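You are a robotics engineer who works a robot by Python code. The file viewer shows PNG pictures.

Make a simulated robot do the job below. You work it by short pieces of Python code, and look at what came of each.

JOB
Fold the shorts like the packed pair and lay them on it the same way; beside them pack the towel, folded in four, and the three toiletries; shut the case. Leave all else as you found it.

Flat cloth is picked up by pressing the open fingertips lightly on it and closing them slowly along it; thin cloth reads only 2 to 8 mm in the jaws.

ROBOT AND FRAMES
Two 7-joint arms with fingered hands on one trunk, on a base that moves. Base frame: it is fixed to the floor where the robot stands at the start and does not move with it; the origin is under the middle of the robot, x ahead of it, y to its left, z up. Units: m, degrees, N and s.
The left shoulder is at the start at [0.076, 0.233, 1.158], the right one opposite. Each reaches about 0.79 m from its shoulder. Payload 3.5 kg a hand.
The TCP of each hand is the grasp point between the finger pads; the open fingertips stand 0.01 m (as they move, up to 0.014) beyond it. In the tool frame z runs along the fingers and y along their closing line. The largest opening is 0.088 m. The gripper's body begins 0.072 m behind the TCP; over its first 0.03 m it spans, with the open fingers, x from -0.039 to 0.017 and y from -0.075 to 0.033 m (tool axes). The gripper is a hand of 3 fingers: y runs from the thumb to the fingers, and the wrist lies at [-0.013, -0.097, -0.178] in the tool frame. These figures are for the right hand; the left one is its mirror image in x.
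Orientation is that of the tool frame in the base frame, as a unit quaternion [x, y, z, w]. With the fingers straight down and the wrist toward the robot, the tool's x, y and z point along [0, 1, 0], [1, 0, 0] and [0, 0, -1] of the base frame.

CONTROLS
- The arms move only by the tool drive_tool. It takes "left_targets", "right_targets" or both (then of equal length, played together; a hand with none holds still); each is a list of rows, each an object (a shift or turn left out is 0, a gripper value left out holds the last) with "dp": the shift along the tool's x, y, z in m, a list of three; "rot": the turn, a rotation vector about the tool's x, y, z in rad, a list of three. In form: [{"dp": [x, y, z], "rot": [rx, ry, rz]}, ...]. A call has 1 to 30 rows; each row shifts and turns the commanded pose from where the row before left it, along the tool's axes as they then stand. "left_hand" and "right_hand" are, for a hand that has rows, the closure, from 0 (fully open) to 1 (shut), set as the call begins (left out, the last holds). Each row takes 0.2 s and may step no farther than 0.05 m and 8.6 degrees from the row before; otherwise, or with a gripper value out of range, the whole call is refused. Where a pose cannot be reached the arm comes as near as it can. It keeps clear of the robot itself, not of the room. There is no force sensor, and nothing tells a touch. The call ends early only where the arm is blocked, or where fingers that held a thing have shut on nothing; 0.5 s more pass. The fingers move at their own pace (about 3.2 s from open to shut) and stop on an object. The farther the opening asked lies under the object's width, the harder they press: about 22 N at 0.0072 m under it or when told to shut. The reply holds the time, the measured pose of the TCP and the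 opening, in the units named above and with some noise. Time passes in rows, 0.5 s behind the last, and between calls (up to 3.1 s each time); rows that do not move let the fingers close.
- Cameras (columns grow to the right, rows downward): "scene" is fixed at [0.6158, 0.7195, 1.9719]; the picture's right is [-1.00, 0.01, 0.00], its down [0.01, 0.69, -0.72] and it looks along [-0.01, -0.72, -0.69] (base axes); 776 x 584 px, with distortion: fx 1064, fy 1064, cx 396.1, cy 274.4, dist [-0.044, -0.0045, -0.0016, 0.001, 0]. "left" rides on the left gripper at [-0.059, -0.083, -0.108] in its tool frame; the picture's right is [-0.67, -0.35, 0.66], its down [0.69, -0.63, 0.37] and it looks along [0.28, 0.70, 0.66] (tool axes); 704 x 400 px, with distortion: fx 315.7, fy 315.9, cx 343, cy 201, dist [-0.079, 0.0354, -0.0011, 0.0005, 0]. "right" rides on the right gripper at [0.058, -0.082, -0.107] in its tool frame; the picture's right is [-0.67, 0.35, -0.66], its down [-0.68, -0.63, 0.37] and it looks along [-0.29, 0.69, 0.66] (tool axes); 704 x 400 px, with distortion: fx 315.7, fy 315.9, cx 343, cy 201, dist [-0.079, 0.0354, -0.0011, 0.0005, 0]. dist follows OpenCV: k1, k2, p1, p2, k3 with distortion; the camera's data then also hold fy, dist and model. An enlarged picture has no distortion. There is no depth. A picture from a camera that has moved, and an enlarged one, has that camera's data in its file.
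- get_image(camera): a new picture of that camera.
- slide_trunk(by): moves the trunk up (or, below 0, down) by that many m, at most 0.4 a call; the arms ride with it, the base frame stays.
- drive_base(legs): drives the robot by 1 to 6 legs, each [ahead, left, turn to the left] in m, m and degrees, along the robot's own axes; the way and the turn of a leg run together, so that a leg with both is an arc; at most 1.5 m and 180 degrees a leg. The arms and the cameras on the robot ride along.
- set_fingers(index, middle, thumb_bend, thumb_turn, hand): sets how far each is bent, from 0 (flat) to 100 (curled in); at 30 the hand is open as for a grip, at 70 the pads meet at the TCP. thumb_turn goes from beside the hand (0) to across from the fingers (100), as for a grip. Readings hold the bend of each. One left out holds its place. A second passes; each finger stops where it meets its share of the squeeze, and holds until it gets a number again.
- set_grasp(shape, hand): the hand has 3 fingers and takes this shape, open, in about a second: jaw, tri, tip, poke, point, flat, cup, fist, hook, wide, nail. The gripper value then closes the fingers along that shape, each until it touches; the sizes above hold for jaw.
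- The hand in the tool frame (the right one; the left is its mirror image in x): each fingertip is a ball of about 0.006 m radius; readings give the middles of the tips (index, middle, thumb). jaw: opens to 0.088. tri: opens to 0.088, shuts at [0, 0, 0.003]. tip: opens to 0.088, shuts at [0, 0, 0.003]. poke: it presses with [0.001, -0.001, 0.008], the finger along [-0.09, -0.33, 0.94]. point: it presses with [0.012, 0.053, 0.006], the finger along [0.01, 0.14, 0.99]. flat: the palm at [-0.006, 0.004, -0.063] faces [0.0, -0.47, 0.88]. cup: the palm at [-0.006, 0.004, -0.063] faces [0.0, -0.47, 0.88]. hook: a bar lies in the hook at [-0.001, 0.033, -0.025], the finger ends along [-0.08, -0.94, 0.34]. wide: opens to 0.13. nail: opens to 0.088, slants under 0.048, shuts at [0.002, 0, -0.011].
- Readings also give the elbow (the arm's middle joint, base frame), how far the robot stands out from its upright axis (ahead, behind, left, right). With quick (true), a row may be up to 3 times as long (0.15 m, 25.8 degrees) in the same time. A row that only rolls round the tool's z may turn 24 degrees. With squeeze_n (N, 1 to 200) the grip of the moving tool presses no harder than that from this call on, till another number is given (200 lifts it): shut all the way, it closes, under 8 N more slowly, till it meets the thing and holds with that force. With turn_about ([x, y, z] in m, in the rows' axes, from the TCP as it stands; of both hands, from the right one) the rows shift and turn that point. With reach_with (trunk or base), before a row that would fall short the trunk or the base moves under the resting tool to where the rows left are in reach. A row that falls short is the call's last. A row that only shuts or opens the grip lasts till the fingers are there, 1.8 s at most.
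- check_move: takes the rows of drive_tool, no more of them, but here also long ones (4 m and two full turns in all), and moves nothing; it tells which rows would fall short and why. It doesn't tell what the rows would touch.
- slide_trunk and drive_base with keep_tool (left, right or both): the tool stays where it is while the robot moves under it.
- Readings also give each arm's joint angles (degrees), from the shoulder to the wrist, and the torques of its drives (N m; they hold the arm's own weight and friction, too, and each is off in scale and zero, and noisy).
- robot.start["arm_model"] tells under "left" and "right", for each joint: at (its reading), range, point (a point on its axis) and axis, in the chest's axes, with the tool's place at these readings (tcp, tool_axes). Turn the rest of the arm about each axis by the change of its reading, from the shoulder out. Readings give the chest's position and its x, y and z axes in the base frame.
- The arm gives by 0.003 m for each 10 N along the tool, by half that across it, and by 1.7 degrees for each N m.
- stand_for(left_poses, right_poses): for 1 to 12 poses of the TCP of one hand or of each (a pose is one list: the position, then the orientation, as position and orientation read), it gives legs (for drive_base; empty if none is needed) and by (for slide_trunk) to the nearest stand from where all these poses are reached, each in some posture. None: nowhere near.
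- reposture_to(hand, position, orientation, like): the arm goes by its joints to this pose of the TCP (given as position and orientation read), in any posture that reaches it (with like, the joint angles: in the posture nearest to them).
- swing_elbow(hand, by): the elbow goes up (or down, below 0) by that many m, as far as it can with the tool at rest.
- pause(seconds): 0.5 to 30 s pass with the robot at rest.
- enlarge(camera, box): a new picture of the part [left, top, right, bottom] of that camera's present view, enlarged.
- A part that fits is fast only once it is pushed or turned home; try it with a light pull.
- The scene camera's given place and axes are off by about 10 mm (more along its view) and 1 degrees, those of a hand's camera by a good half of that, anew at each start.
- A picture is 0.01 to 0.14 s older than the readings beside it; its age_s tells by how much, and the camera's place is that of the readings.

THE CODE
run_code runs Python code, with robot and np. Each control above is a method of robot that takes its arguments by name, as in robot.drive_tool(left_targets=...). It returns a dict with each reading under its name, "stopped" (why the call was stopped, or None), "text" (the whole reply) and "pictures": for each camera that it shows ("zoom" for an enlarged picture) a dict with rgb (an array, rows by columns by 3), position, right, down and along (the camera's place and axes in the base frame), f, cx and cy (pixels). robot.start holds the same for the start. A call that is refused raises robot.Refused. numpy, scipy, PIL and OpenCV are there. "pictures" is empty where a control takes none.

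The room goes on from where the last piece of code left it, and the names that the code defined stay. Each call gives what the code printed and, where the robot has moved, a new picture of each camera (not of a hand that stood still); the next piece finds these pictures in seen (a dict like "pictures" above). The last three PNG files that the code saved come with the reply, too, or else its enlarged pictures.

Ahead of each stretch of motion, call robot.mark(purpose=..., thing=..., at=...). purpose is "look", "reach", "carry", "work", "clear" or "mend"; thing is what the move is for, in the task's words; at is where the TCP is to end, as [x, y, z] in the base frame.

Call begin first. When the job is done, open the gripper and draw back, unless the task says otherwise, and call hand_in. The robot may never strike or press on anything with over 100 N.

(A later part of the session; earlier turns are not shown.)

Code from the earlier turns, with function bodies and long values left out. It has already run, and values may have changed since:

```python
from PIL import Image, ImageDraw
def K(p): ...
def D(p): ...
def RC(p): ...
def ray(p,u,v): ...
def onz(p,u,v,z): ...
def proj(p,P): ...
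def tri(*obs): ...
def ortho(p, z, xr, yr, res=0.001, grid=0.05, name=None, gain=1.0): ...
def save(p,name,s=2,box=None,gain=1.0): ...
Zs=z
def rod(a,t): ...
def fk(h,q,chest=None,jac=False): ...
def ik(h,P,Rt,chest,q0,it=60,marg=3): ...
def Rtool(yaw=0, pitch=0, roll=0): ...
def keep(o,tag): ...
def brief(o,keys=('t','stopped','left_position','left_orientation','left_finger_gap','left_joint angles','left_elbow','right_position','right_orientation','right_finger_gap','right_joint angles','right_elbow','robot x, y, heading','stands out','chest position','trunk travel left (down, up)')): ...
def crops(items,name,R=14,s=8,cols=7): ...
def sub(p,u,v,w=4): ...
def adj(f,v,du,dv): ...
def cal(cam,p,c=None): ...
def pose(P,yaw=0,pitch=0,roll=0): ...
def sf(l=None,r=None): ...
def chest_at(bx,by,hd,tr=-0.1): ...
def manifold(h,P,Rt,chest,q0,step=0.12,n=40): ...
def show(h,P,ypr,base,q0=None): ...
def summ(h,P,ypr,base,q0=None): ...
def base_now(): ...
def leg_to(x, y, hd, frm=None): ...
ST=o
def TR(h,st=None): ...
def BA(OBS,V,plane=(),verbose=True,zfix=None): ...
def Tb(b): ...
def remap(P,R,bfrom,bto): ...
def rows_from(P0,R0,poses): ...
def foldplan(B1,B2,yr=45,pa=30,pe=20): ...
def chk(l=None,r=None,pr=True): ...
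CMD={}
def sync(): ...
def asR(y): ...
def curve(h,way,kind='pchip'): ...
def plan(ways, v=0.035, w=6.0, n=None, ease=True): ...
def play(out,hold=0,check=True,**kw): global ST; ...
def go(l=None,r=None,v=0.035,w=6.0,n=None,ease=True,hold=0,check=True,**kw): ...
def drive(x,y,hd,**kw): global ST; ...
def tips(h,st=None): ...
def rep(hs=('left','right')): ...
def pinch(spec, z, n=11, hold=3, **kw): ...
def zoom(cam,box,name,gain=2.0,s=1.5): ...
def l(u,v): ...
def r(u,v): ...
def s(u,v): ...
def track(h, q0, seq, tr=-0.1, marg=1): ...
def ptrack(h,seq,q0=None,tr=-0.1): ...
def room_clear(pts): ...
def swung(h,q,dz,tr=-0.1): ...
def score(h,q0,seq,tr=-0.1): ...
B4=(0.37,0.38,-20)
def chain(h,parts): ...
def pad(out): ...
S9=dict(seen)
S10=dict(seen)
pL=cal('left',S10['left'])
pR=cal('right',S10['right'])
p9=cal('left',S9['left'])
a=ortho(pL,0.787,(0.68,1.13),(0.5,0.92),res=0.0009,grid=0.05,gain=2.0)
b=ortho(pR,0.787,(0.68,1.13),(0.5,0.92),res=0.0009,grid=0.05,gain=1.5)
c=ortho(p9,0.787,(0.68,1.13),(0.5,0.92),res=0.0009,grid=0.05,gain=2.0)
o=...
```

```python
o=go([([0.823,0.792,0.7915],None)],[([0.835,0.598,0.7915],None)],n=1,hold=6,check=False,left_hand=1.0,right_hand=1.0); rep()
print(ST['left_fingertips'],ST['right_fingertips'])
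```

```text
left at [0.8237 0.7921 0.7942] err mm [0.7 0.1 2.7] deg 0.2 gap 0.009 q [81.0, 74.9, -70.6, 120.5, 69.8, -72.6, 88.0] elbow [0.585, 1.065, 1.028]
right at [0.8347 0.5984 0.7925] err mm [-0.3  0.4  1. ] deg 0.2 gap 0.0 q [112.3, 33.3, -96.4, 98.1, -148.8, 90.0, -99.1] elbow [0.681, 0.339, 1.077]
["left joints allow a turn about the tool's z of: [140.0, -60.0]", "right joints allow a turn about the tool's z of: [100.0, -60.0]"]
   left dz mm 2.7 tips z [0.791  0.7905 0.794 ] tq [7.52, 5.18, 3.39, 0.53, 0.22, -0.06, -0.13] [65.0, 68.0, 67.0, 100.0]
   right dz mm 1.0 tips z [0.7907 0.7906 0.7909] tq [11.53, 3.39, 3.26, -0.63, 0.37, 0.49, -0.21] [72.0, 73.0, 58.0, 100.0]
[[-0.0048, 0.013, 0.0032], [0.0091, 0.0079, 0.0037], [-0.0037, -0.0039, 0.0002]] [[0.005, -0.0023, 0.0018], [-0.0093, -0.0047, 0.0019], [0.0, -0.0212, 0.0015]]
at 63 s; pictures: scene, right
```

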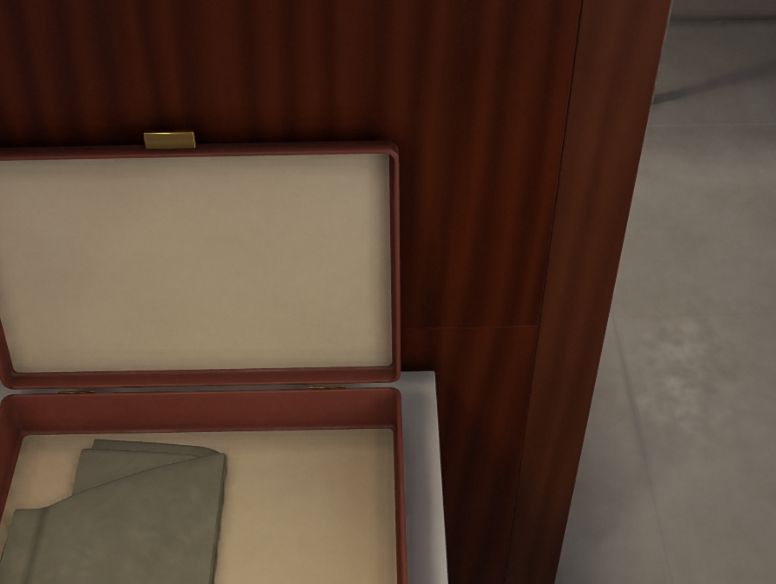

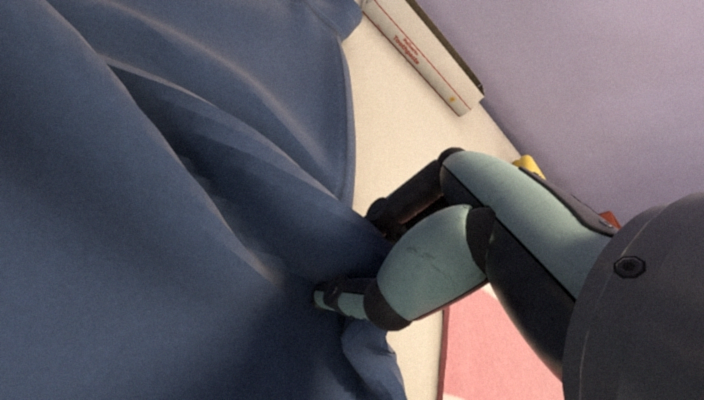

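```python
robot.mark(purpose='carry',thing='shorts',at=[0.823,0.792,0.875])
o=go([([0.823,0.793,0.875],None)],[([0.838,0.597,0.875],None)],v=0.015)
print(ST['left_fingertips'],ST['right_fingertips'])
```

```text
left at [0.824  0.7932 0.8761] err mm [1.  0.2 1.1] deg 0.1 gap 0.0074 q [90.5, 79.2, -66.7, 121.9, 86.0, -79.5, 85.2] elbow [0.578, 1.068, 1.07]
right at [0.8377 0.5963 0.8739] err mm [-0.3 -0.7 -1.1] deg 0.2 gap 0.0 q [121.0, 37.7, -93.1, 99.5, -140.4, 93.5, -106.1] elbow [0.669, 0.33, 1.129]
["left joints allow a turn about the tool's z of: [120.0, -100.0]", "right joints allow a turn about the tool's z of: [100.0, -60.0]"]
[[-0.0072, 0.0119, 0.003], [0.0091, 0.0079, 0.0037], [-0.0044, -0.0041, -0.0005]] [[0.005, -0.0023, 0.0018], [-0.0084, -0.0041, 0.0029], [-0.0002, -0.0203, 0.0011]]
at 65 s; pictures: scene, right, left
```

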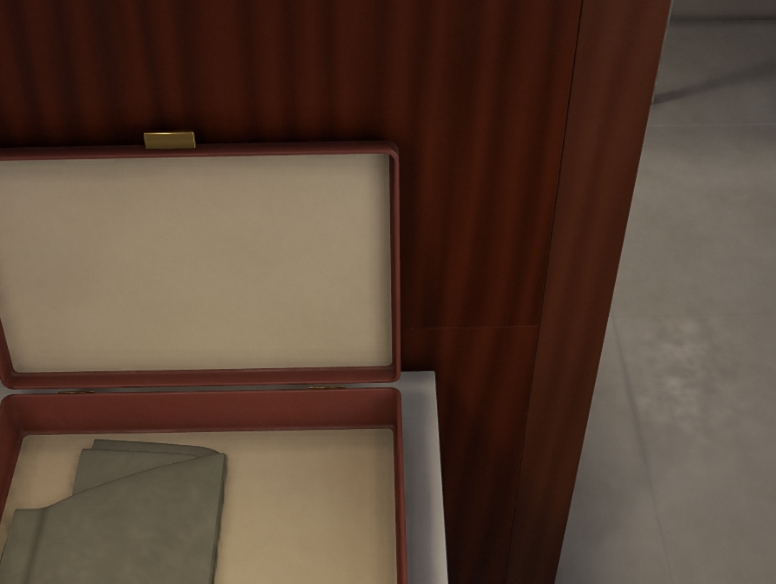

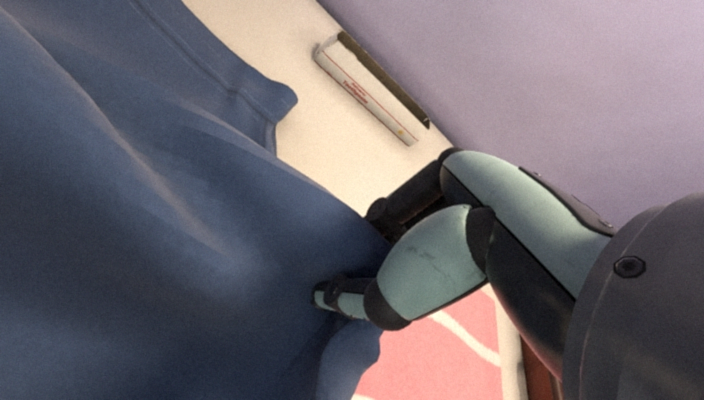

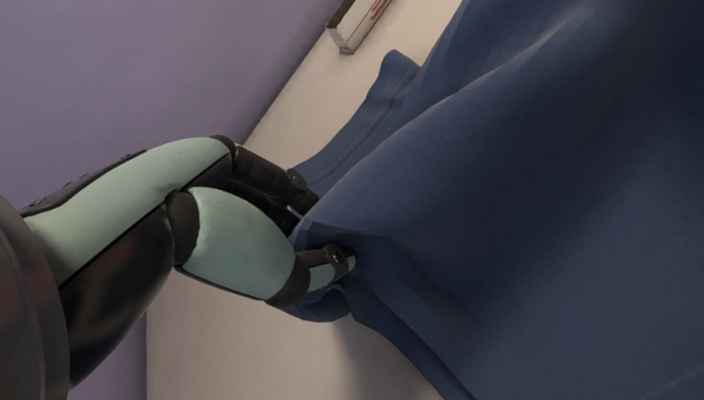

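```python
robot.mark(purpose='carry',thing='shorts',at=[0.826,0.79,1.13])
o=go([([0.824,0.793,1.0],(-10,5,0)),([0.826,0.794,1.13],(-10,12,0))],[([0.84,0.596,1.0],(-10,5,0)),([0.843,0.596,1.13],(-10,12,0))],v=0.028)
print(ST['left_fingertips'],ST['right_fingertips'])
```

```text
left at [0.8267 0.7943 1.1306] err mm [0.7 0.3 0.6] deg 0.2 gap 0.0072 q [117.3, 81.2, -56.2, 108.9, 113.4, -99.5, 79.6] elbow [0.565, 1.05, 1.157]
right at [0.8419 0.5958 1.129 ] err mm [-1.1 -0.2 -1. ] deg 0.3 gap 0.0 q [147.1, 42.0, -89.7, 86.7, -129.5, 104.4, -129.3] elbow [0.599, 0.34, 1.255]
["left joints allow a turn about the tool's z of: [90.0, -100.0]", "right joints allow a turn about the tool's z of: [70.0, -50.0]"]
[[-0.0079, 0.013, 0.0024], [0.0091, 0.0079, 0.0037], [-0.0044, -0.0041, -0.0005]] [[0.0054, -0.0011, 0.0023], [-0.0089, -0.003, 0.0039], [-0.0002, -0.0203, 0.0011]]
at 68 s; pictures: scene, right, left
```

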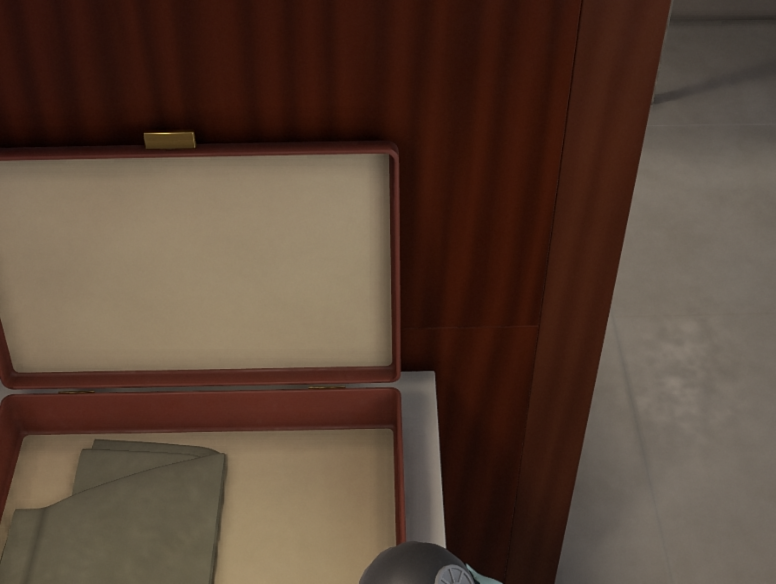

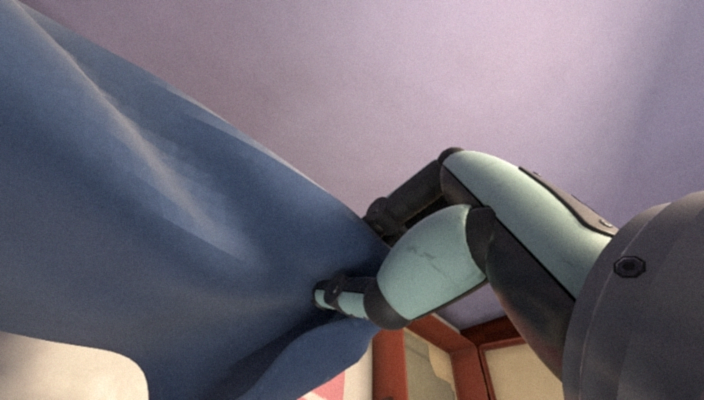

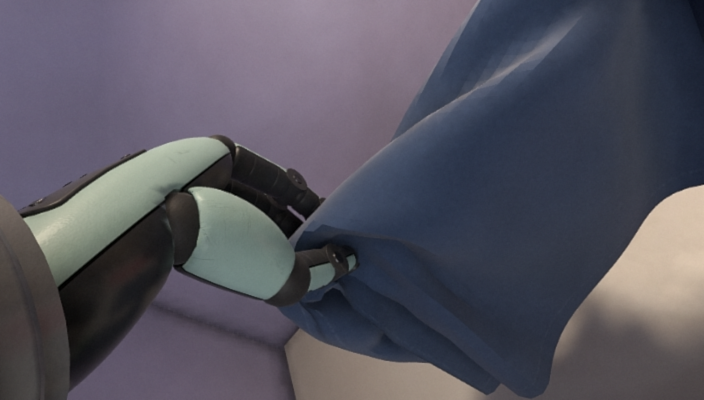

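```python
robot.mark(purpose='carry',thing='shorts',at=[1.0,0.09,1.13])
drive(*B4)
wL=[([0.985,0.24,1.135],(-20,20,0)),([1.02,0.092,1.13],(-10,28,0))]; wR=[([0.975,0.042,1.135],(-20,20,0)),([1.037,-0.106,1.13],(-10,28,0))]
sl=[(p,y,None) for p,y in wL]+[([1.09,0.092,1.03],(-10,33,0),None),([0.99,0.092,0.92],(-10,20,0),None),([0.885,0.092,0.83],(-10,8,0),None)]
sr=[(p,y,None) for p,y in wR]+[([1.105,-0.106,1.03],(-10,33,0),None),([1.005,-0.106,0.92],(-10,20,0),None),([0.90,-0.106,0.83],(-10,8,0),None)]
ptrack('left',sl); ptrack('right',sr); sc=score('right',np.radians(ST['right_joint angles']),sr); print(sc); m=chk(sl,sr)
if sc[2]>0.02 and not m: o=go(wL,wR,v=0.028)
```

```text
base [0.3653, 0.3781, -19.8] stopped None L [0.9592, 0.3873, 1.1304] 0.007 [0.791, 0.713, 1.157] R [0.9117, 0.1944, 1.129] 0.0 [0.601, 0.028, 1.255]
    l [0.985 0.24  1.135] (-20, 20, 0) [ 124   54  -65   93   94 -103   98]  elbow [0.83 0.57 1.17] wrist [0.85 0.3  1.27]
    l [1.02  0.092 1.13 ] (-10, 28, 0) [130  21 -73  52  75 -96  98]  elbow [0.79 0.4  1.16] wrist [0.86 0.13 1.24]
    l [1.09  0.092 1.03 ] (-10, 33, 0) [120  19 -81  48  59 -78  99]  elbow [0.81 0.4  1.1 ] wrist [0.92 0.14 1.13]
    l [0.99  0.092 0.92 ] (-10, 20, 0) [112  21 -80  70  70 -97 118]  elbow [0.82 0.42 1.07] wrist [0.84 0.13 1.05]
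    l [0.885 0.092 0.83 ] (-10, 8, 0) [ 107   17  -82   81   80 -107  134]  elbow [0.82 0.41 1.03] wrist [0.77 0.13 0.99]
    r [0.975 0.042 1.135] (-20, 20, 0) [ 134   56  -87   81 -131   80 -142]  elbow [ 0.58 -0.06  1.2 ] wrist [0.83 0.08 1.27]
    r [ 1.037 -0.106  1.13 ] (-10, 28, 0) [ 128   57  -97   53  -95   44 -171]  elbow [ 0.59 -0.07  1.18] wrist [ 0.87 -0.09  1.24]
    r [ 1.105 -0.106  1.03 ] (-10, 33, 0) [ 115   45  -93   38  -94   27 -168]  elbow [ 0.64 -0.05  1.11] wrist [ 0.93 -0.09  1.13]
    r [ 1.005 -0.106  0.92 ] (-10, 20, 0) [ 115   63 -105   75 -117   29 -137]  elbow [ 0.57 -0.11  1.12] wrist [ 0.85 -0.09  1.05]
    r [ 0.9   -0.106  0.83 ] (-10, 8, 0) [ 112   74 -110   95 -125   33 -130]  elbow [ 0.52 -0.15  1.11] wrist [ 0.78 -0.1   0.99]
(np.float64(0.00012059625139442365), np.float64(0.9999999999999887), np.float64(0.04754614050109542))
    ok
left at [1.0194 0.0912 1.1303] err mm [-0.6 -0.8  0.3] deg 0.5 gap 0.004 q [129.9, 21.2, -71.9, 53.3, 75.5, -97.6, 98.8] elbow [0.789, 0.406, 1.165]
right at [ 1.0369 -0.1083  1.1289] err mm [-0.1 -2.3 -1.1] deg 0.1 gap 0.0 q [121.5, 59.5, -80.7, 56.6, -109.4, 51.1, -171.4] elbow [0.588, -0.087, 1.158]
["left joints allow a turn about the tool's z of: [80.0, -20.0]", "right joints allow a turn about the tool's z of: [70.0, 0.0]"]
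at 76 s; pictures: scene, right, left
```

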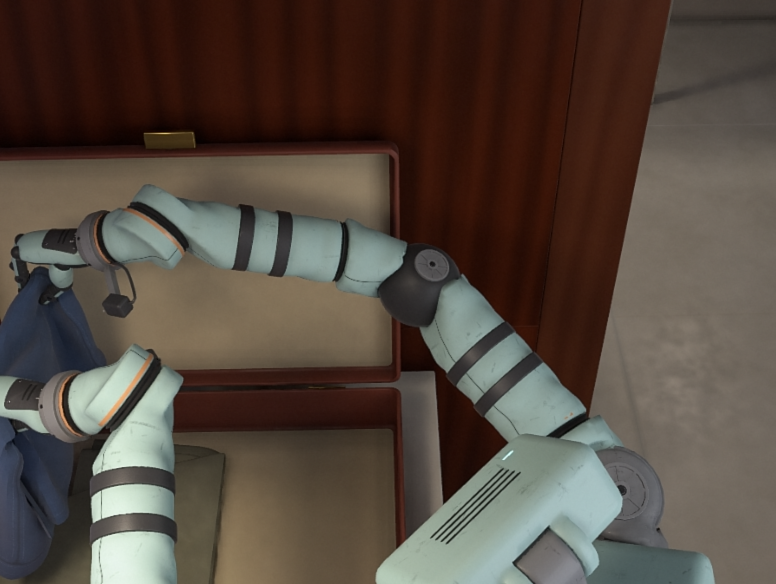

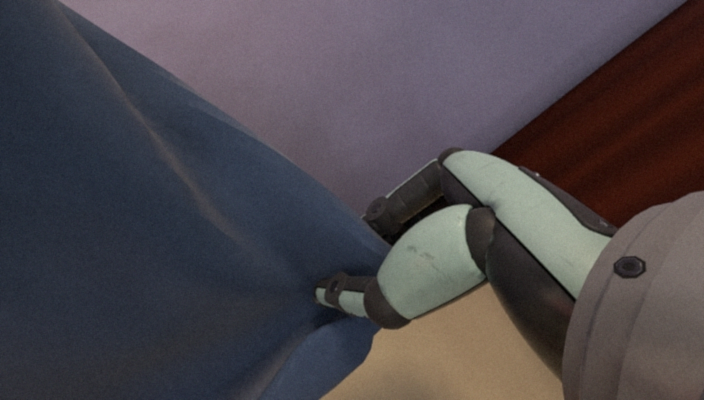

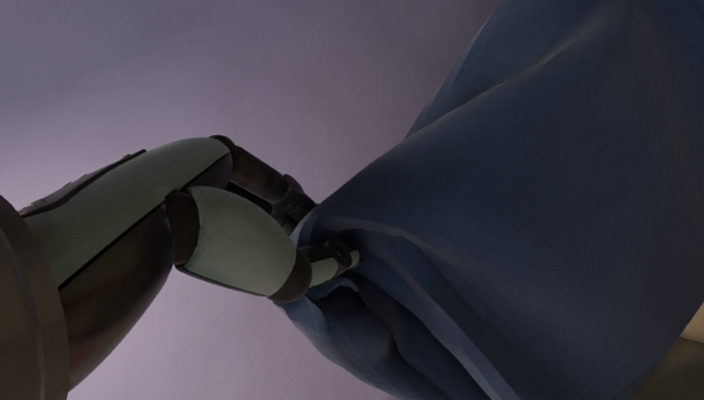

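```python
S11=dict(seen); cS=cal('scene',S11['scene'])
print(ST['left_fingertips'],ST['right_fingertips'])
save(S11['scene'],'z1.png',3,box=(0,200,260,584),gain=1.7)
def ony(p,u,v,y):
    d=ray(p,u,v); o=np.array(p['position']); return o+d*(y-o[1])/d[1]
for y in (0.10,0.13,0.16): print(y,ony(cS,20,578,y),ony(cS,52,530,y))
print('right edge',ony(cS,105,362,-0.13),ony(cS,105,362,-0.15))
print(proj(cS,[TR('left')[0],TR('right')[0]]))
```

```text
[[-0.0034, 0.0125, 0.0027], [0.008, 0.0027, 0.0036], [-0.0081, -0.0045, 0.0]] [[0.0061, 0.0005, 0.0028], [-0.0087, -0.0028, 0.0027], [-0.0005, -0.0186, 0.0021]]
0.1 [1.0636 0.1    0.8498] [1.0003 0.1    0.9564]
0.13 [1.0422 0.13   0.9038] [0.9819 0.13   1.0053]
0.16 [1.0208 0.16   0.9578] [0.9636 0.16   1.0542]
right edge [ 0.9829 -0.13    0.9725] [ 0.9914 -0.15    0.9491]
[[ -5.5363 427.8245]
 [ 26.8003 285.8294]]
at 76 s; pictures: z1.png
```

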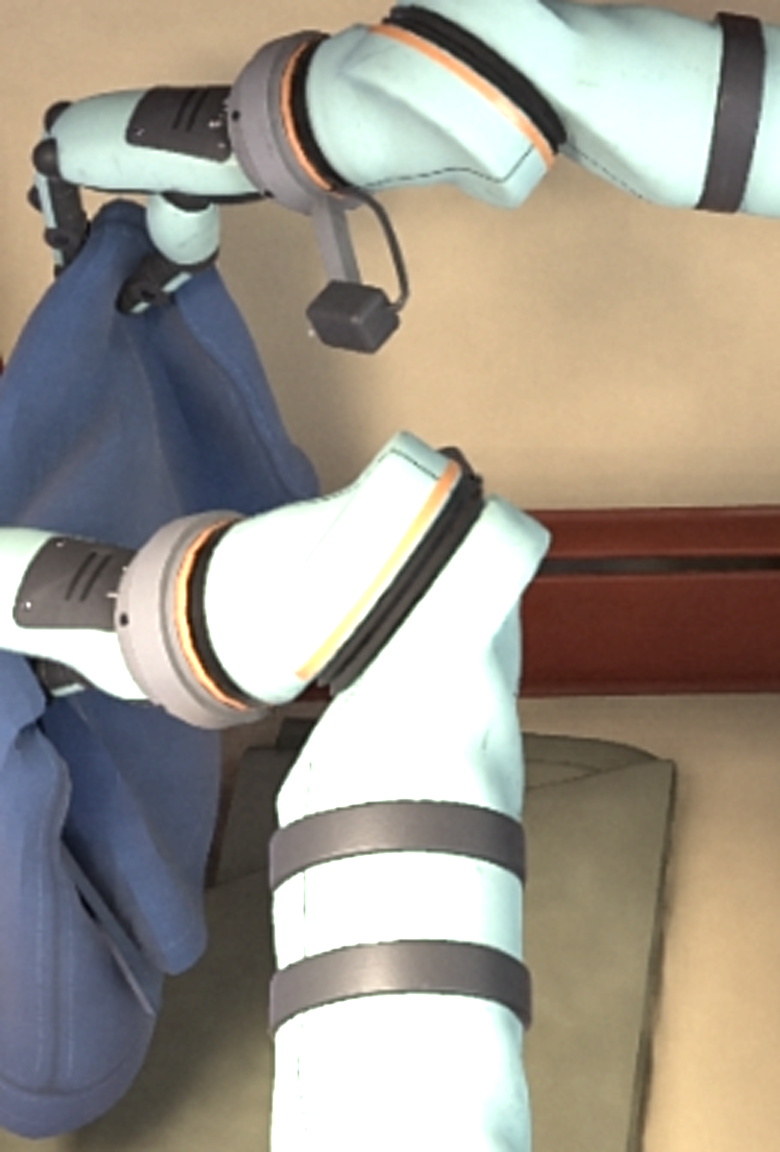

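```python
prof=[(1.07,1.08,32),(1.105,1.03,36),(1.112,0.985,38),(1.04,0.968,34),(0.97,0.93,26),(0.925,0.875,20),(0.908,0.835,16)]
wR=[([x,-0.104,z],(-13,p,0)) for x,z,p in prof]
wL=[([x-0.02,0.094,z],(-10,p,0)) for x,z,p in prof]
sl=[(p,y,None) for p,y in wL]; sr=[(p,y,None) for p,y in wR]
sc=score('right',np.radians(ST['right_joint angles']),sr); print(sc,score('left',np.radians(ST['left_joint angles']),sl)); m=chk(sl,sr)
if sc[2]>0.02 and not m:
    robot.mark(purpose='carry',thing='shorts',at=[0.888,0.094,0.835])
    o=go(wL,wR,v=0.024)
    print(ST['left_fingertips'],ST['right_fingertips'])
else: ptrack('right',sr)
```

```text
(np.float64(5.251725026955242e-05), np.float64(14.73946628627371), np.float64(0.034912009994244715)) (np.float64(8.316976097851617e-06), np.float64(32.37207197932199), np.float64(0.06422344803448327))
    ok
left at [0.8872 0.095  0.835 ] err mm [-0.8  1.   0. ] deg 0.1 gap 0.004 q [106.3, 17.0, -82.7, 86.4, 74.7, -114.0, 141.6] elbow [0.82, 0.409, 1.028]
right at [ 0.908  -0.104   0.8356] err mm [0.  0.  0.6] deg 0.3 gap 0.0 q [91.3, 78.0, -83.3, 101.3, -148.5, 44.4, -123.7] elbow [0.499, -0.165, 1.062]
["left joints allow a turn about the tool's z of: [160.0, -30.0]", "right joints allow a turn about the tool's z of: [170.0, -20.0]"]
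[[-0.0029, 0.0111, 0.0038], [0.008, 0.0027, 0.0036], [-0.0081, -0.0045, 0.0]] [[0.0065, -0.0014, 0.0025], [-0.0087, -0.0028, 0.0027], [-0.0005, -0.0186, 0.0021]]
at 82 s; pictures: scene, right, left
```

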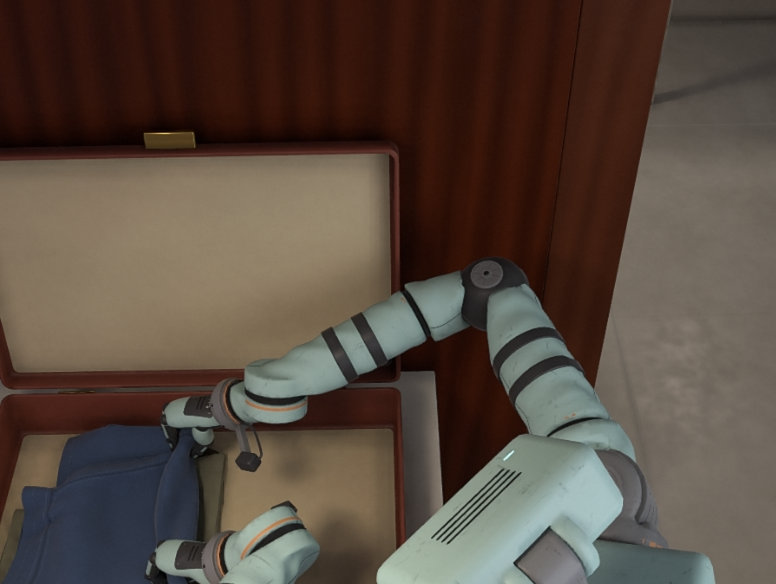

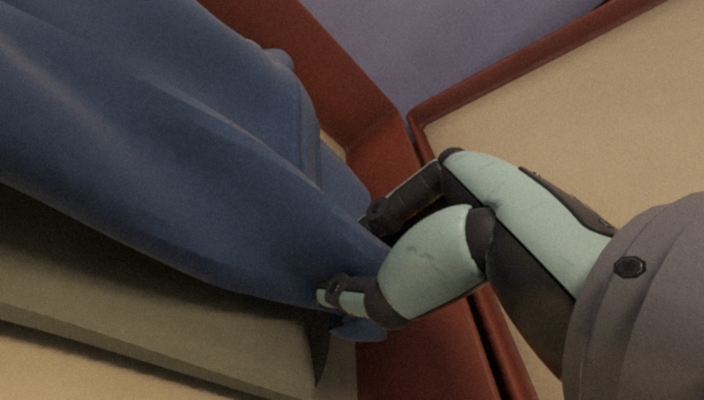

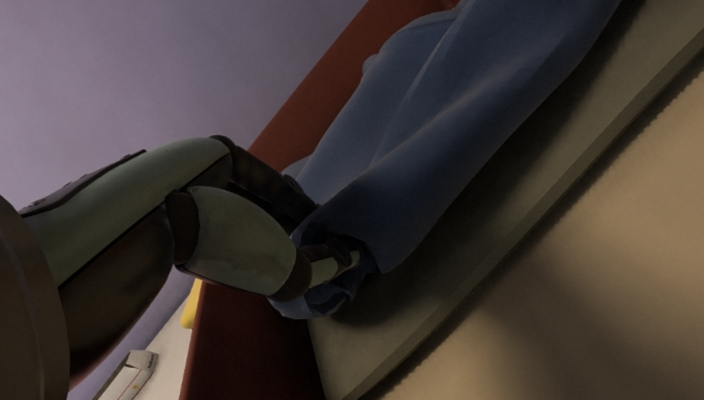

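```python
z=zoom('scene',[0,400,260,584],'z1.png',1.8,1.5)
a=ortho(cal('scene',z),0.803,(0.8,1.16),(-0.2,0.12),res=0.0005,grid=0.05,gain=1.8)
b=ortho(cal('scene',Zs),0.795,(0.8,1.16),(-0.2,0.12),res=0.0005,grid=0.05,gain=1.5)
Image.fromarray(np.hstack([a,b])).save('o.png')
```

```text
at 82 s; pictures: z1.png, o.png
```

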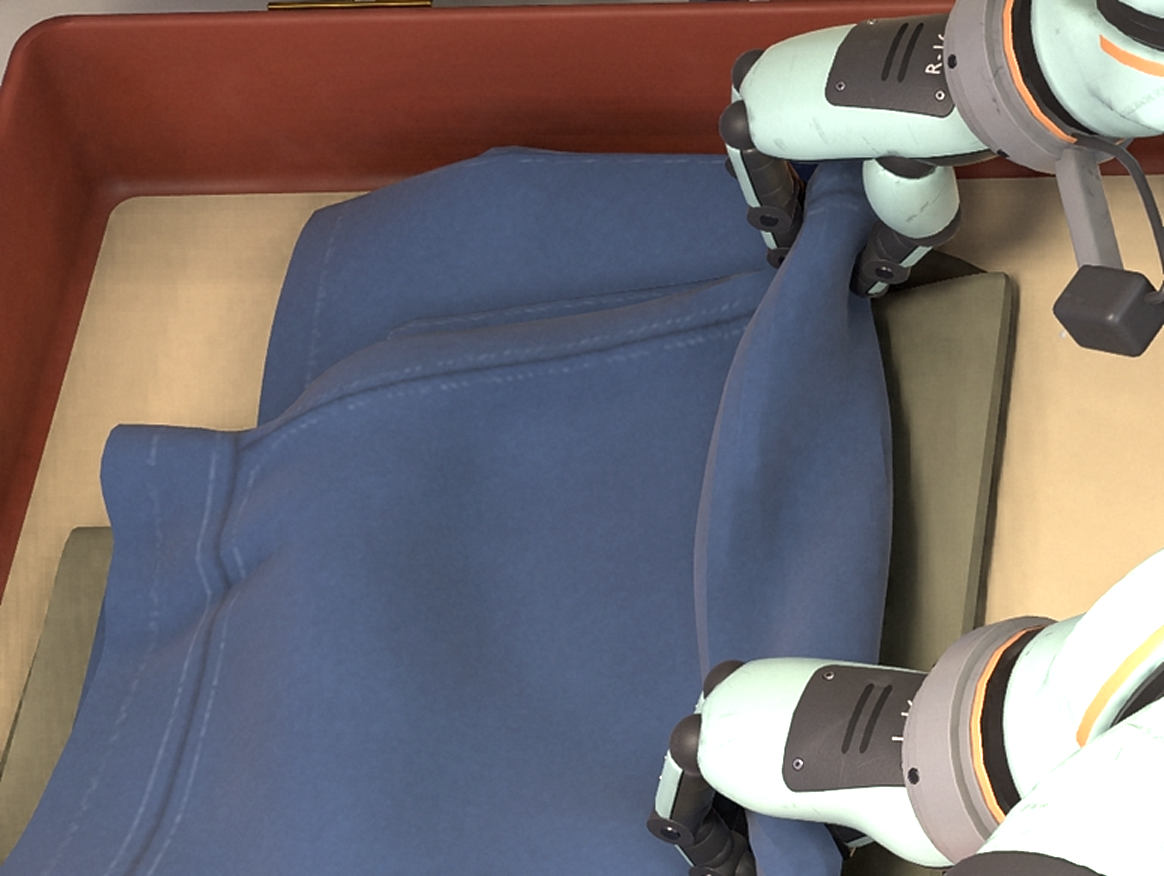

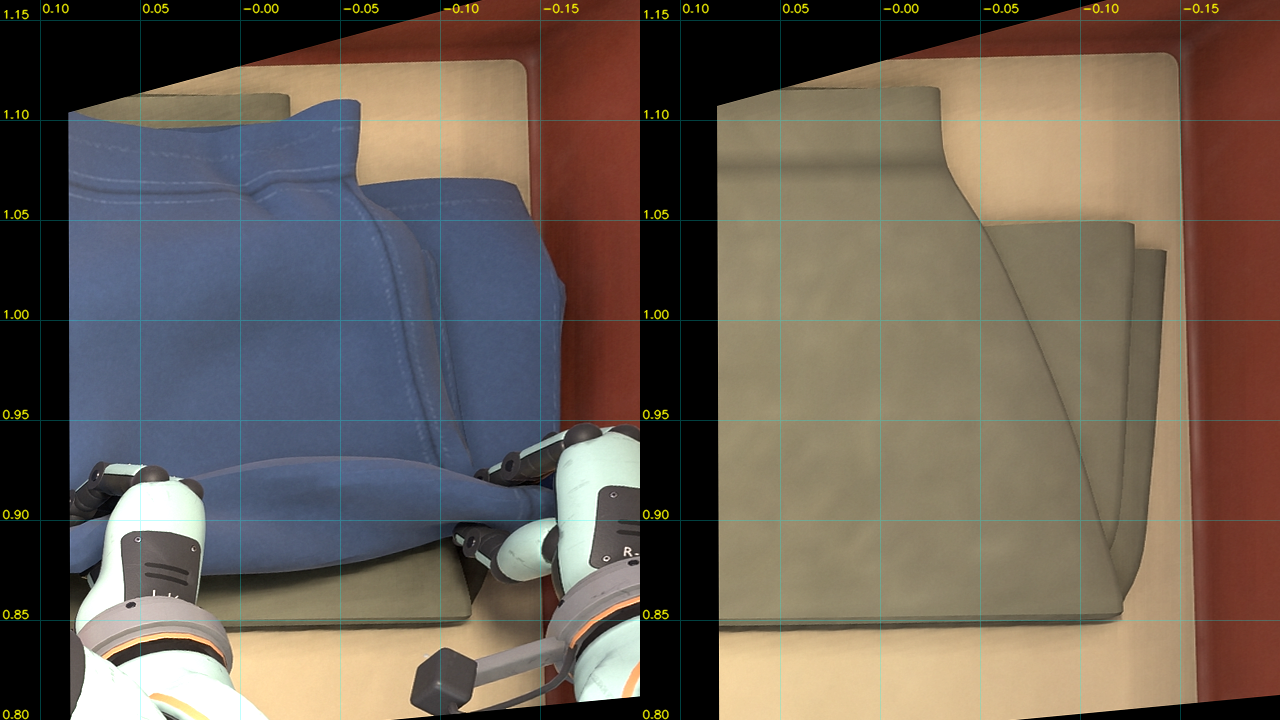

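```python
w1L=[([0.886,0.10,0.826],(-10,14,0))]; w1R=[([0.905,-0.097,0.826],(-13,14,0))]
w2L=[([0.872,0.10,0.827],(-10,12,0)),([0.85,0.10,0.829],(-10,10,0)),([0.825,0.10,0.836],(-10,8,0))]
w2R=[([0.89,-0.097,0.827],(-13,12,0)),([0.865,-0.097,0.829],(-13,10,0)),([0.835,-0.095,0.836],(-13,8,0))]
w3L=[([0.82,0.11,0.89],(-10,6,0)),([0.84,0.22,1.02],(-15,0,0))]; w3R=[([0.835,-0.085,0.89],(-13,6,0)),([0.86,-0.02,1.02],(-15,0,0))]
sl=[(p,y,None) for p,y in w1L+w2L+w3L]; sr=[(p,y,None) for p,y in w1R+w2R+w3R]
sc=score('right',np.radians(ST['right_joint angles']),sr); print(sc,score('left',np.radians(ST['left_joint angles']),sl)); m=chk(sl,sr)
if sc[2]>0.015 and not m:
    o=go(w1L,w1R,n=2,check=False)
    robot.mark(purpose='clear',thing='shorts',at=[0.84,0.22,1.02])
    pa=plan({'left':w2L,'right':w2R},n=9,ease=False); c0=dict(CMD)
    for h in pa: CMD[h]=pa[h][-1]
    pb=plan({'left':w3L,'right':w3R},v=0.035); CMD.update(c0)
    o=play({h:[c0[h]]*2+pa[h]+pb[h] for h in pa},left_hand=0.35,right_hand=0.35)
else: ptrack('right',sr)
```

```text
(np.float64(2.7430462995825687e-06), np.float64(17.38348087426289), np.float64(0.03662188050495791)) (np.float64(2.7149686756263748e-06), np.float64(23.14858948770056), np.float64(0.06009436700556219))
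    ok
left at [0.8854 0.1008 0.8265] err mm [-0.6  0.8  0.5] deg 0.2 gap 0.0038 q [105.3, 17.7, -82.5, 87.0, 75.5, -113.4, 141.0] elbow [0.822, 0.414, 1.024]
right at [ 0.9043 -0.0969  0.8272] err mm [-0.7  0.1  1.2] deg 0.3 gap 0.0 q [91.5, 77.2, -84.1, 101.7, -148.1, 46.0, -124.3] elbow [0.503, -0.164, 1.061]
["left joints allow a turn about the tool's z of: [160.0, -30.0]", "right joints allow a turn about the tool's z of: [170.0, -20.0]"]
left at [0.8387 0.2213 1.02  ] err mm [-1.3  1.3  0. ] deg 0.4 gap 0.0565 q [121.3, 44.6, -65.1, 109.8, 121.9, -128.1, 139.1] elbow [0.838, 0.527, 1.152]
right at [ 0.8596 -0.0197  1.0211] err mm [-0.4  0.3  1.1] deg 0.2 gap 0.0569 q [122.5, 77.9, -82.8, 103.3, -118.9, 84.5, -153.2] elbow [0.506, -0.137, 1.161]
["left joints allow a turn about the tool's z of: [130.0, -60.0]", "right joints allow a turn about the tool's z of: [140.0, -10.0]"]
at 89 s; pictures: scene, right, left
```

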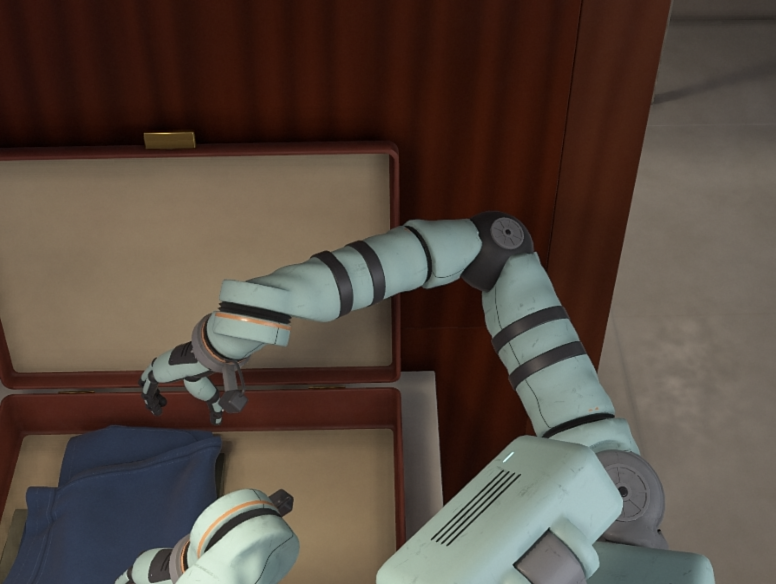

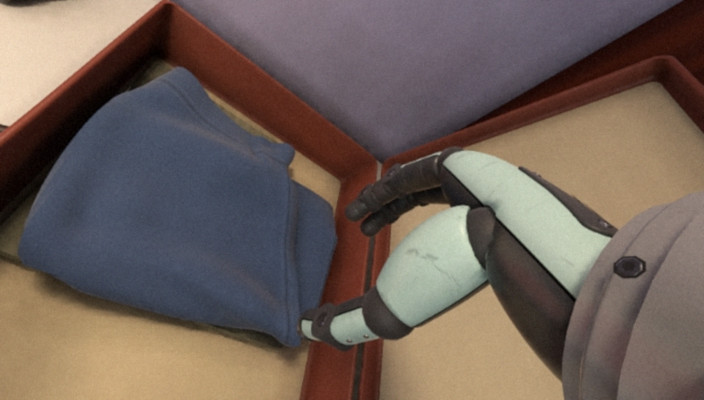

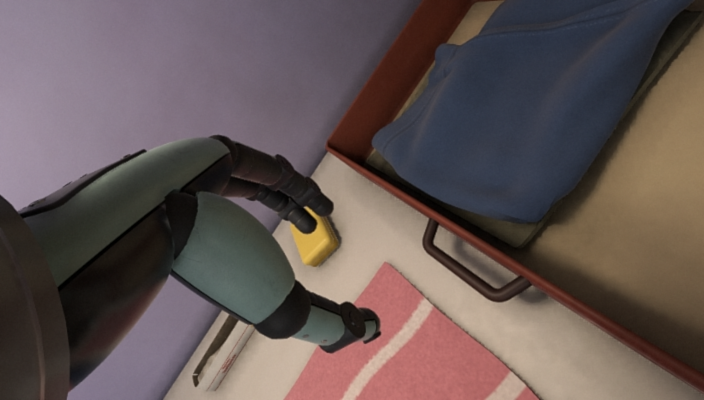

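```python
S12=dict(seen); pL=cal('left',S12['left']); pR=cal('right',S12['right']); cS=cal('scene',S12['scene'])
print('waist outer',tri((pR,292,148),(pL,440,45),(cS,27,488)))
print('waist fold end',tri((pR,180,68),(pL,373,140)))
print('fold corner left',tri((pR,22,258),(pL,540,221)))
a=ortho(pR,0.81,(0.78,1.17),(-0.2,0.2),res=0.0006,grid=0.05,gain=1.7)
b=ortho(pL,0.81,(0.78,1.17),(-0.2,0.2),res=0.0006,grid=0.05,gain=2.0)
Image.fromarray(np.hstack([a,b])).save('o.png')
zoom('right',[0,40,360,370],'z1.png',1.9,2); zoom('left',[350,0,704,260],'z2.png',2.3,2);
```

```text
waist outer (array([ 1.0954, -0.0399,  0.8297]), [0.002, 0.0018, 0.0011])
waist fold end (array([1.1093, 0.125 , 0.8188]), [0.0005, 0.0005])
fold corner left (array([0.8508, 0.1197, 0.8169]), [0.0009, 0.0009])
at 89 s; pictures: o.png, z1.png, z2.png
```

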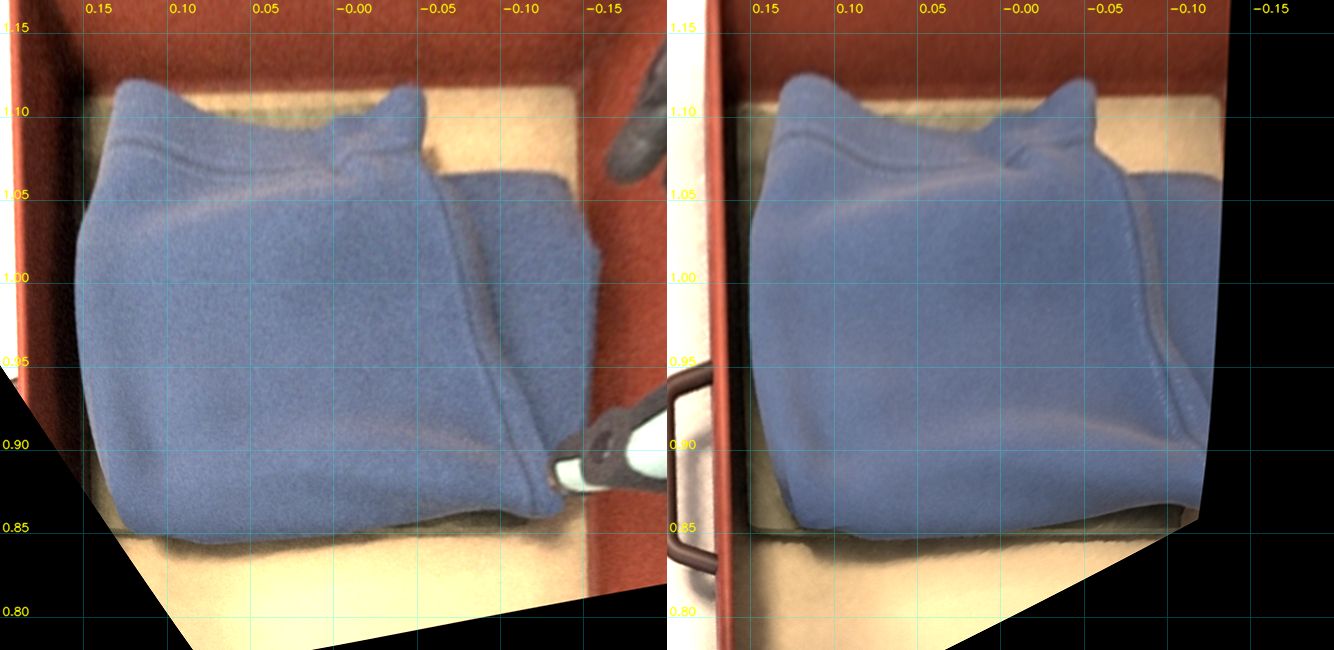

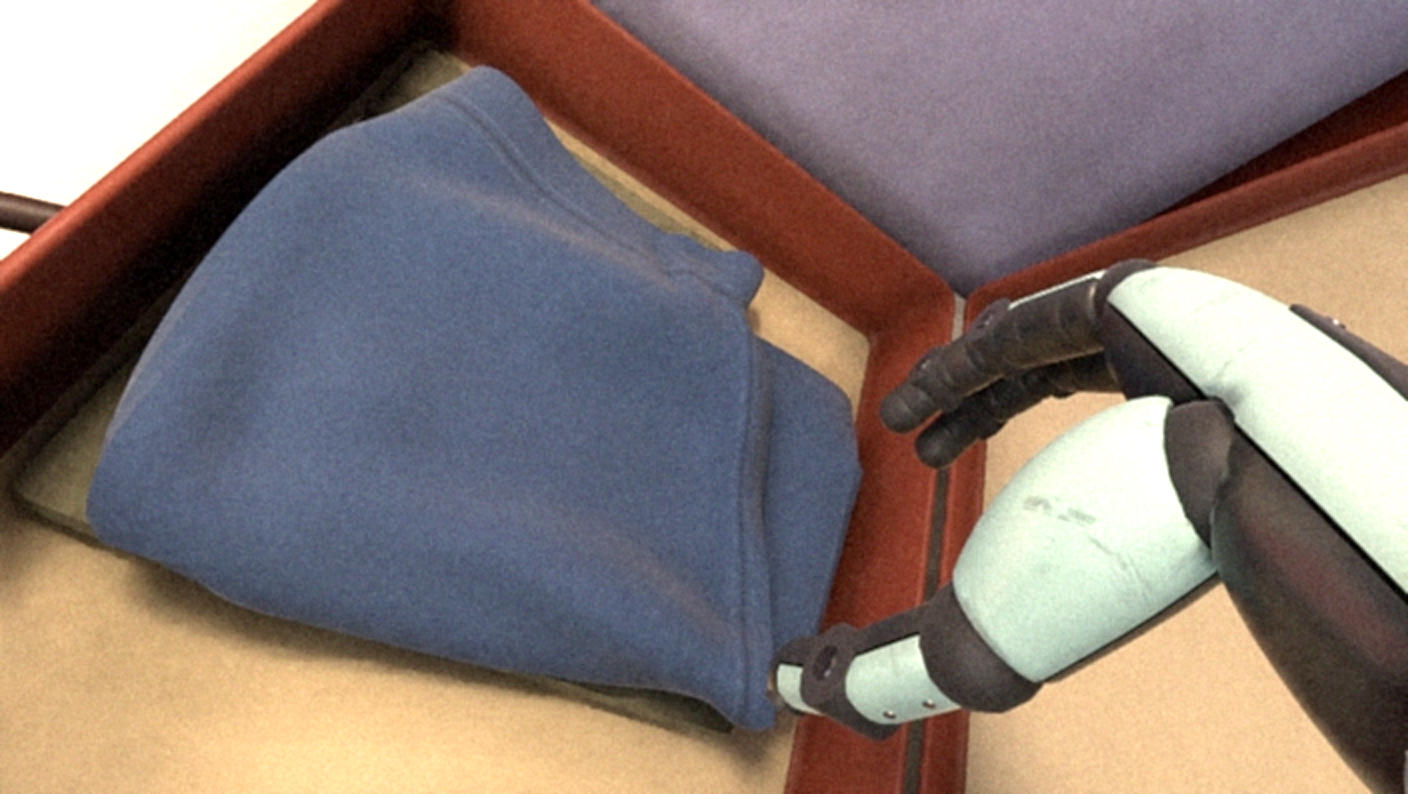

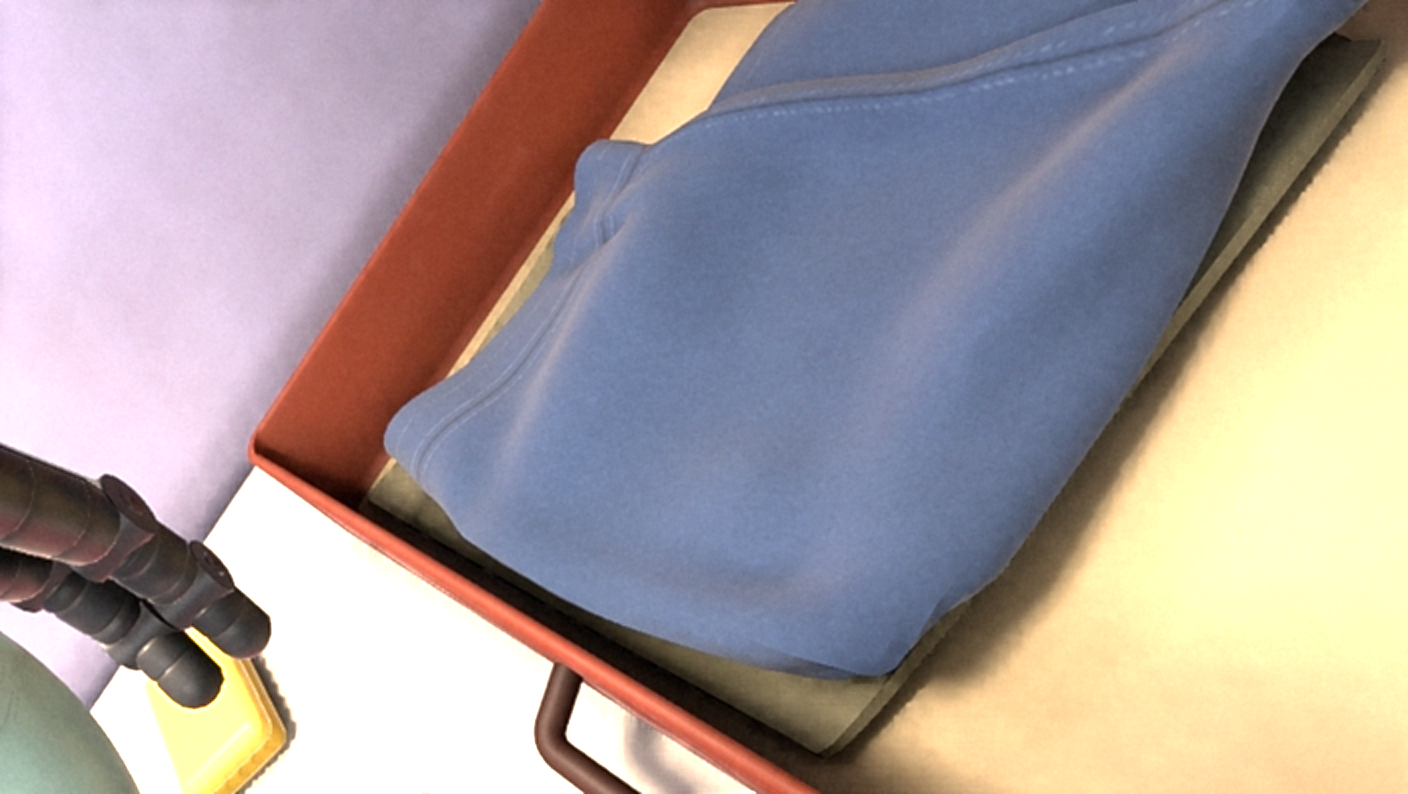

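```python
print('towel far right',onz(pL,386,262,0.782))
def towel1(b,yl=0,yr=0):
    prof=[(0.785,0.88,0),(0.785,0.79,0),(0.84,0.92,8),(0.99,1.0,20),(1.02,0.95,20),(0.92,0.92,15),(0.84,0.81,10),(0.77,0.82,5),(0.78,0.92,0)]
    return [([x,0.478,z],(yl,p,0),b) for x,z,p in prof],[([x,0.285,z],(yr,p,0),b) for x,z,p in prof]
for b in [None,(0.30,0.42,-10),(0.28,0.45,-15)]:
    sl,sr=towel1(b)
    print(b,np.round(score('left',np.radians(ST['left_joint angles']),sl),3),np.round(score('right',np.radians(ST['right_joint angles']),sr),3)); chk(sl,sr)
sl,sr=towel1(None); qL=ptrack('left',sl); qR=ptrack('right',sr)
```

```text
towel far right [0.9864 0.254  0.782 ]
None [ 0.088  1.    -0.06 ] [0.    1.    0.082]
    ['left: row 1, 2, 3, 4, 7, 8, 9 (row 1: joint 4, 7 at its end (1 is at the shoulder); short by 0.118 m and 6.0 degrees; the last pose is in reach with the trunk moved by -0.1 m', 'right: row 3 (row 3: the arm would meet the other arm; short by 0.034 m and 2.0 degrees']
(0.3, 0.42, -10) [0.    2.684 0.133] [0.    1.    0.081]
    ok
(0.28, 0.45, -15) [0.    4.976 0.133] [0.    2.634 0.081]
    ok
    l [0.785 0.478 0.88 ] (0, 0, 0) [  70   68  -33  143  141 -163  171] miss 0.059 elbow [0.82 0.71 0.99] wrist [0.76 0.44 1.08]
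    l [0.785 0.478 0.79 ] (0, 0, 0) [  30   42  -19  143   93 -163  137] miss 0.062 elbow [0.7 0.7 0.8] wrist [0.75 0.46 0.95]
    l [0.84  0.478 0.92 ] (0, 8, 0) [  61   69  -17  143  131 -163  156] miss 0.058 elbow [0.8  0.73 0.97] wrist [0.77 0.48 1.1 ]
    l [0.99  0.478 1.   ] (0, 20, 0) [  60   44    3  127   92 -163  111] miss 0.028 elbow [0.81 0.65 0.89] wrist [0.84 0.49 1.13]
    l [1.02  0.478 0.95 ] (0, 20, 0) [  53   39    4  123   64 -137   86]  elbow [0.79 0.64 0.85] wrist [0.87 0.49 1.08]
    l [0.92  0.478 0.92 ] (0, 15, 0) [  47   53   -5  142  101 -163  131]  elbow [0.77 0.71 0.88] wrist [0.78 0.49 1.07]
    l [0.84  0.478 0.81 ] (0, 10, 0) [  26    4    0  143   36 -142   70] miss 0.039 elbow [0.61 0.55 0.73] wrist [0.75 0.47 0.96]
    l [0.77  0.478 0.82 ] (0, 5, 0) [  27  -22   -4  143    7 -141   50] miss 0.076 elbow [0.55 0.43 0.75] wrist [0.73 0.42 0.98]
    l [0.78  0.478 0.92 ] (0, 0, 0) [  55  -22   15  143   16 -163   49] miss 0.088 elbow [0.65 0.38 0.81] wrist [0.76 0.44 1.06]
    r [0.785 0.285 0.88 ] (0, 0, 0) [ 121   38  -86  124 -145   92 -107]  elbow [ 0.66 -0.    1.13] wrist [0.69 0.27 1.06]
    r [0.785 0.285 0.79 ] (0, 0, 0) [ 112   32  -95  122 -159   90 -100]  elbow [0.68 0.01 1.07] wrist [0.69 0.27 0.97]
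    r [0.84  0.285 0.92 ] (0, 8, 0) [ 124   38  -86  117 -147   89 -111]  elbow [ 0.66 -0.    1.15] wrist [0.72 0.27 1.08]
    r [0.99  0.285 1.   ] (0, 20, 0) [ 125   30  -83   85 -146   74 -125]  elbow [0.67 0.04 1.14] wrist [0.84 0.27 1.13]
    r [1.02  0.285 0.95 ] (0, 20, 0) [ 119   25  -84   78 -149   69 -123]  elbow [0.69 0.05 1.11] wrist [0.87 0.27 1.08]
    r [0.92  0.285 0.92 ] (0, 15, 0) [ 120   34  -87  103 -153   81 -113]  elbow [0.67 0.01 1.12] wrist [0.78 0.27 1.07]
    r [0.84  0.285 0.81 ] (0, 10, 0) [ 119   30 -102  117 -163   83  -93]  elbow [0.68 0.02 1.11] wrist [0.71 0.27 0.97]
    r [0.77  0.285 0.82 ] (0, 5, 0) [ 122   32 -100  129 -159   90  -90]  elbow [0.67 0.02 1.12] wrist [0.66 0.27 0.99]
    r [0.78  0.285 0.92 ] (0, 0, 0) [ 130   40  -88  124 -134   87 -106]  elbow [0.64 0.   1.18] wrist [0.68 0.27 1.1 ]
at 89 s; pictures: scene
```

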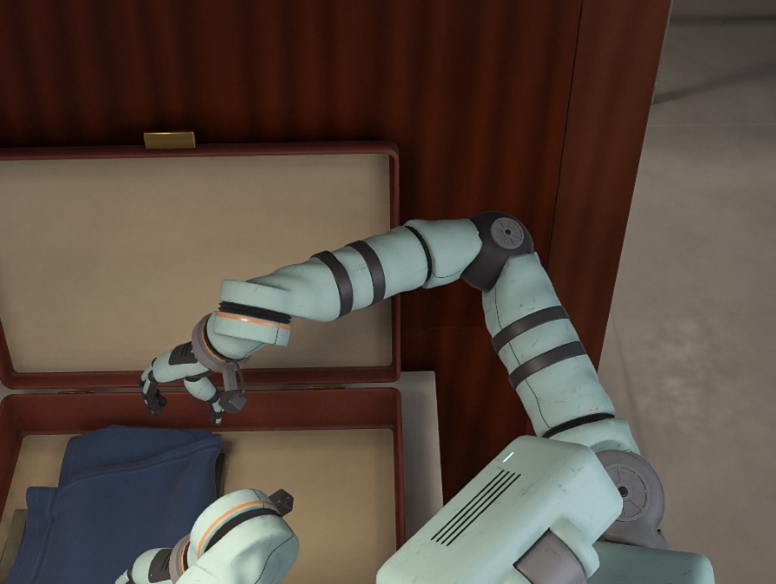

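```python
B5=(0.26,0.44,-5)
sl,sr=towel1(B5)
print(np.round(score('left',np.radians(ST['left_joint angles']),sl),3),np.round(score('right',np.radians(ST['right_joint angles']),sr),3)); m=chk(sl,sr)
if not m:
    robot.mark(purpose='reach',thing='towel',at=[0.785,0.478,0.79])
    drive(*B5)
    o=go([([0.765,0.478,0.90],(0,0,0))],[([0.775,0.285,0.90],(0,0,0))],v=0.035,left_hand=0.35,right_hand=0.35)
```

```text
[ 0.    17.444  0.117] [0.    1.    0.082]
    ok
base [0.261, 0.4435, -5.2] stopped None L [0.7583, 0.4067, 1.0196] 0.0565 [0.68, 0.703, 1.151] R [0.8383, 0.1786, 1.0202] 0.0569 [0.524, -0.023, 1.161]
left at [0.7653 0.4781 0.8994] err mm [ 0.3  0.1 -0.6] deg 0.1 gap 0.0565 q [100.4, 54.3, -65.9, 126.2, 101.7, -121.3, 137.2] elbow [0.681, 0.777, 1.062]
right at [0.7751 0.2857 0.9004] err mm [0.1 0.7 0.4] deg 0.2 gap 0.0569 q [115.1, 66.9, -86.4, 124.7, -139.7, 86.1, -119.8] elbow [0.575, 0.008, 1.129]
["left joints allow a turn about the tool's z of: [150.0, -80.0]", "right joints allow a turn about the tool's z of: [330.0, -40.0]"]
at 93 s; pictures: scene, right, left
```

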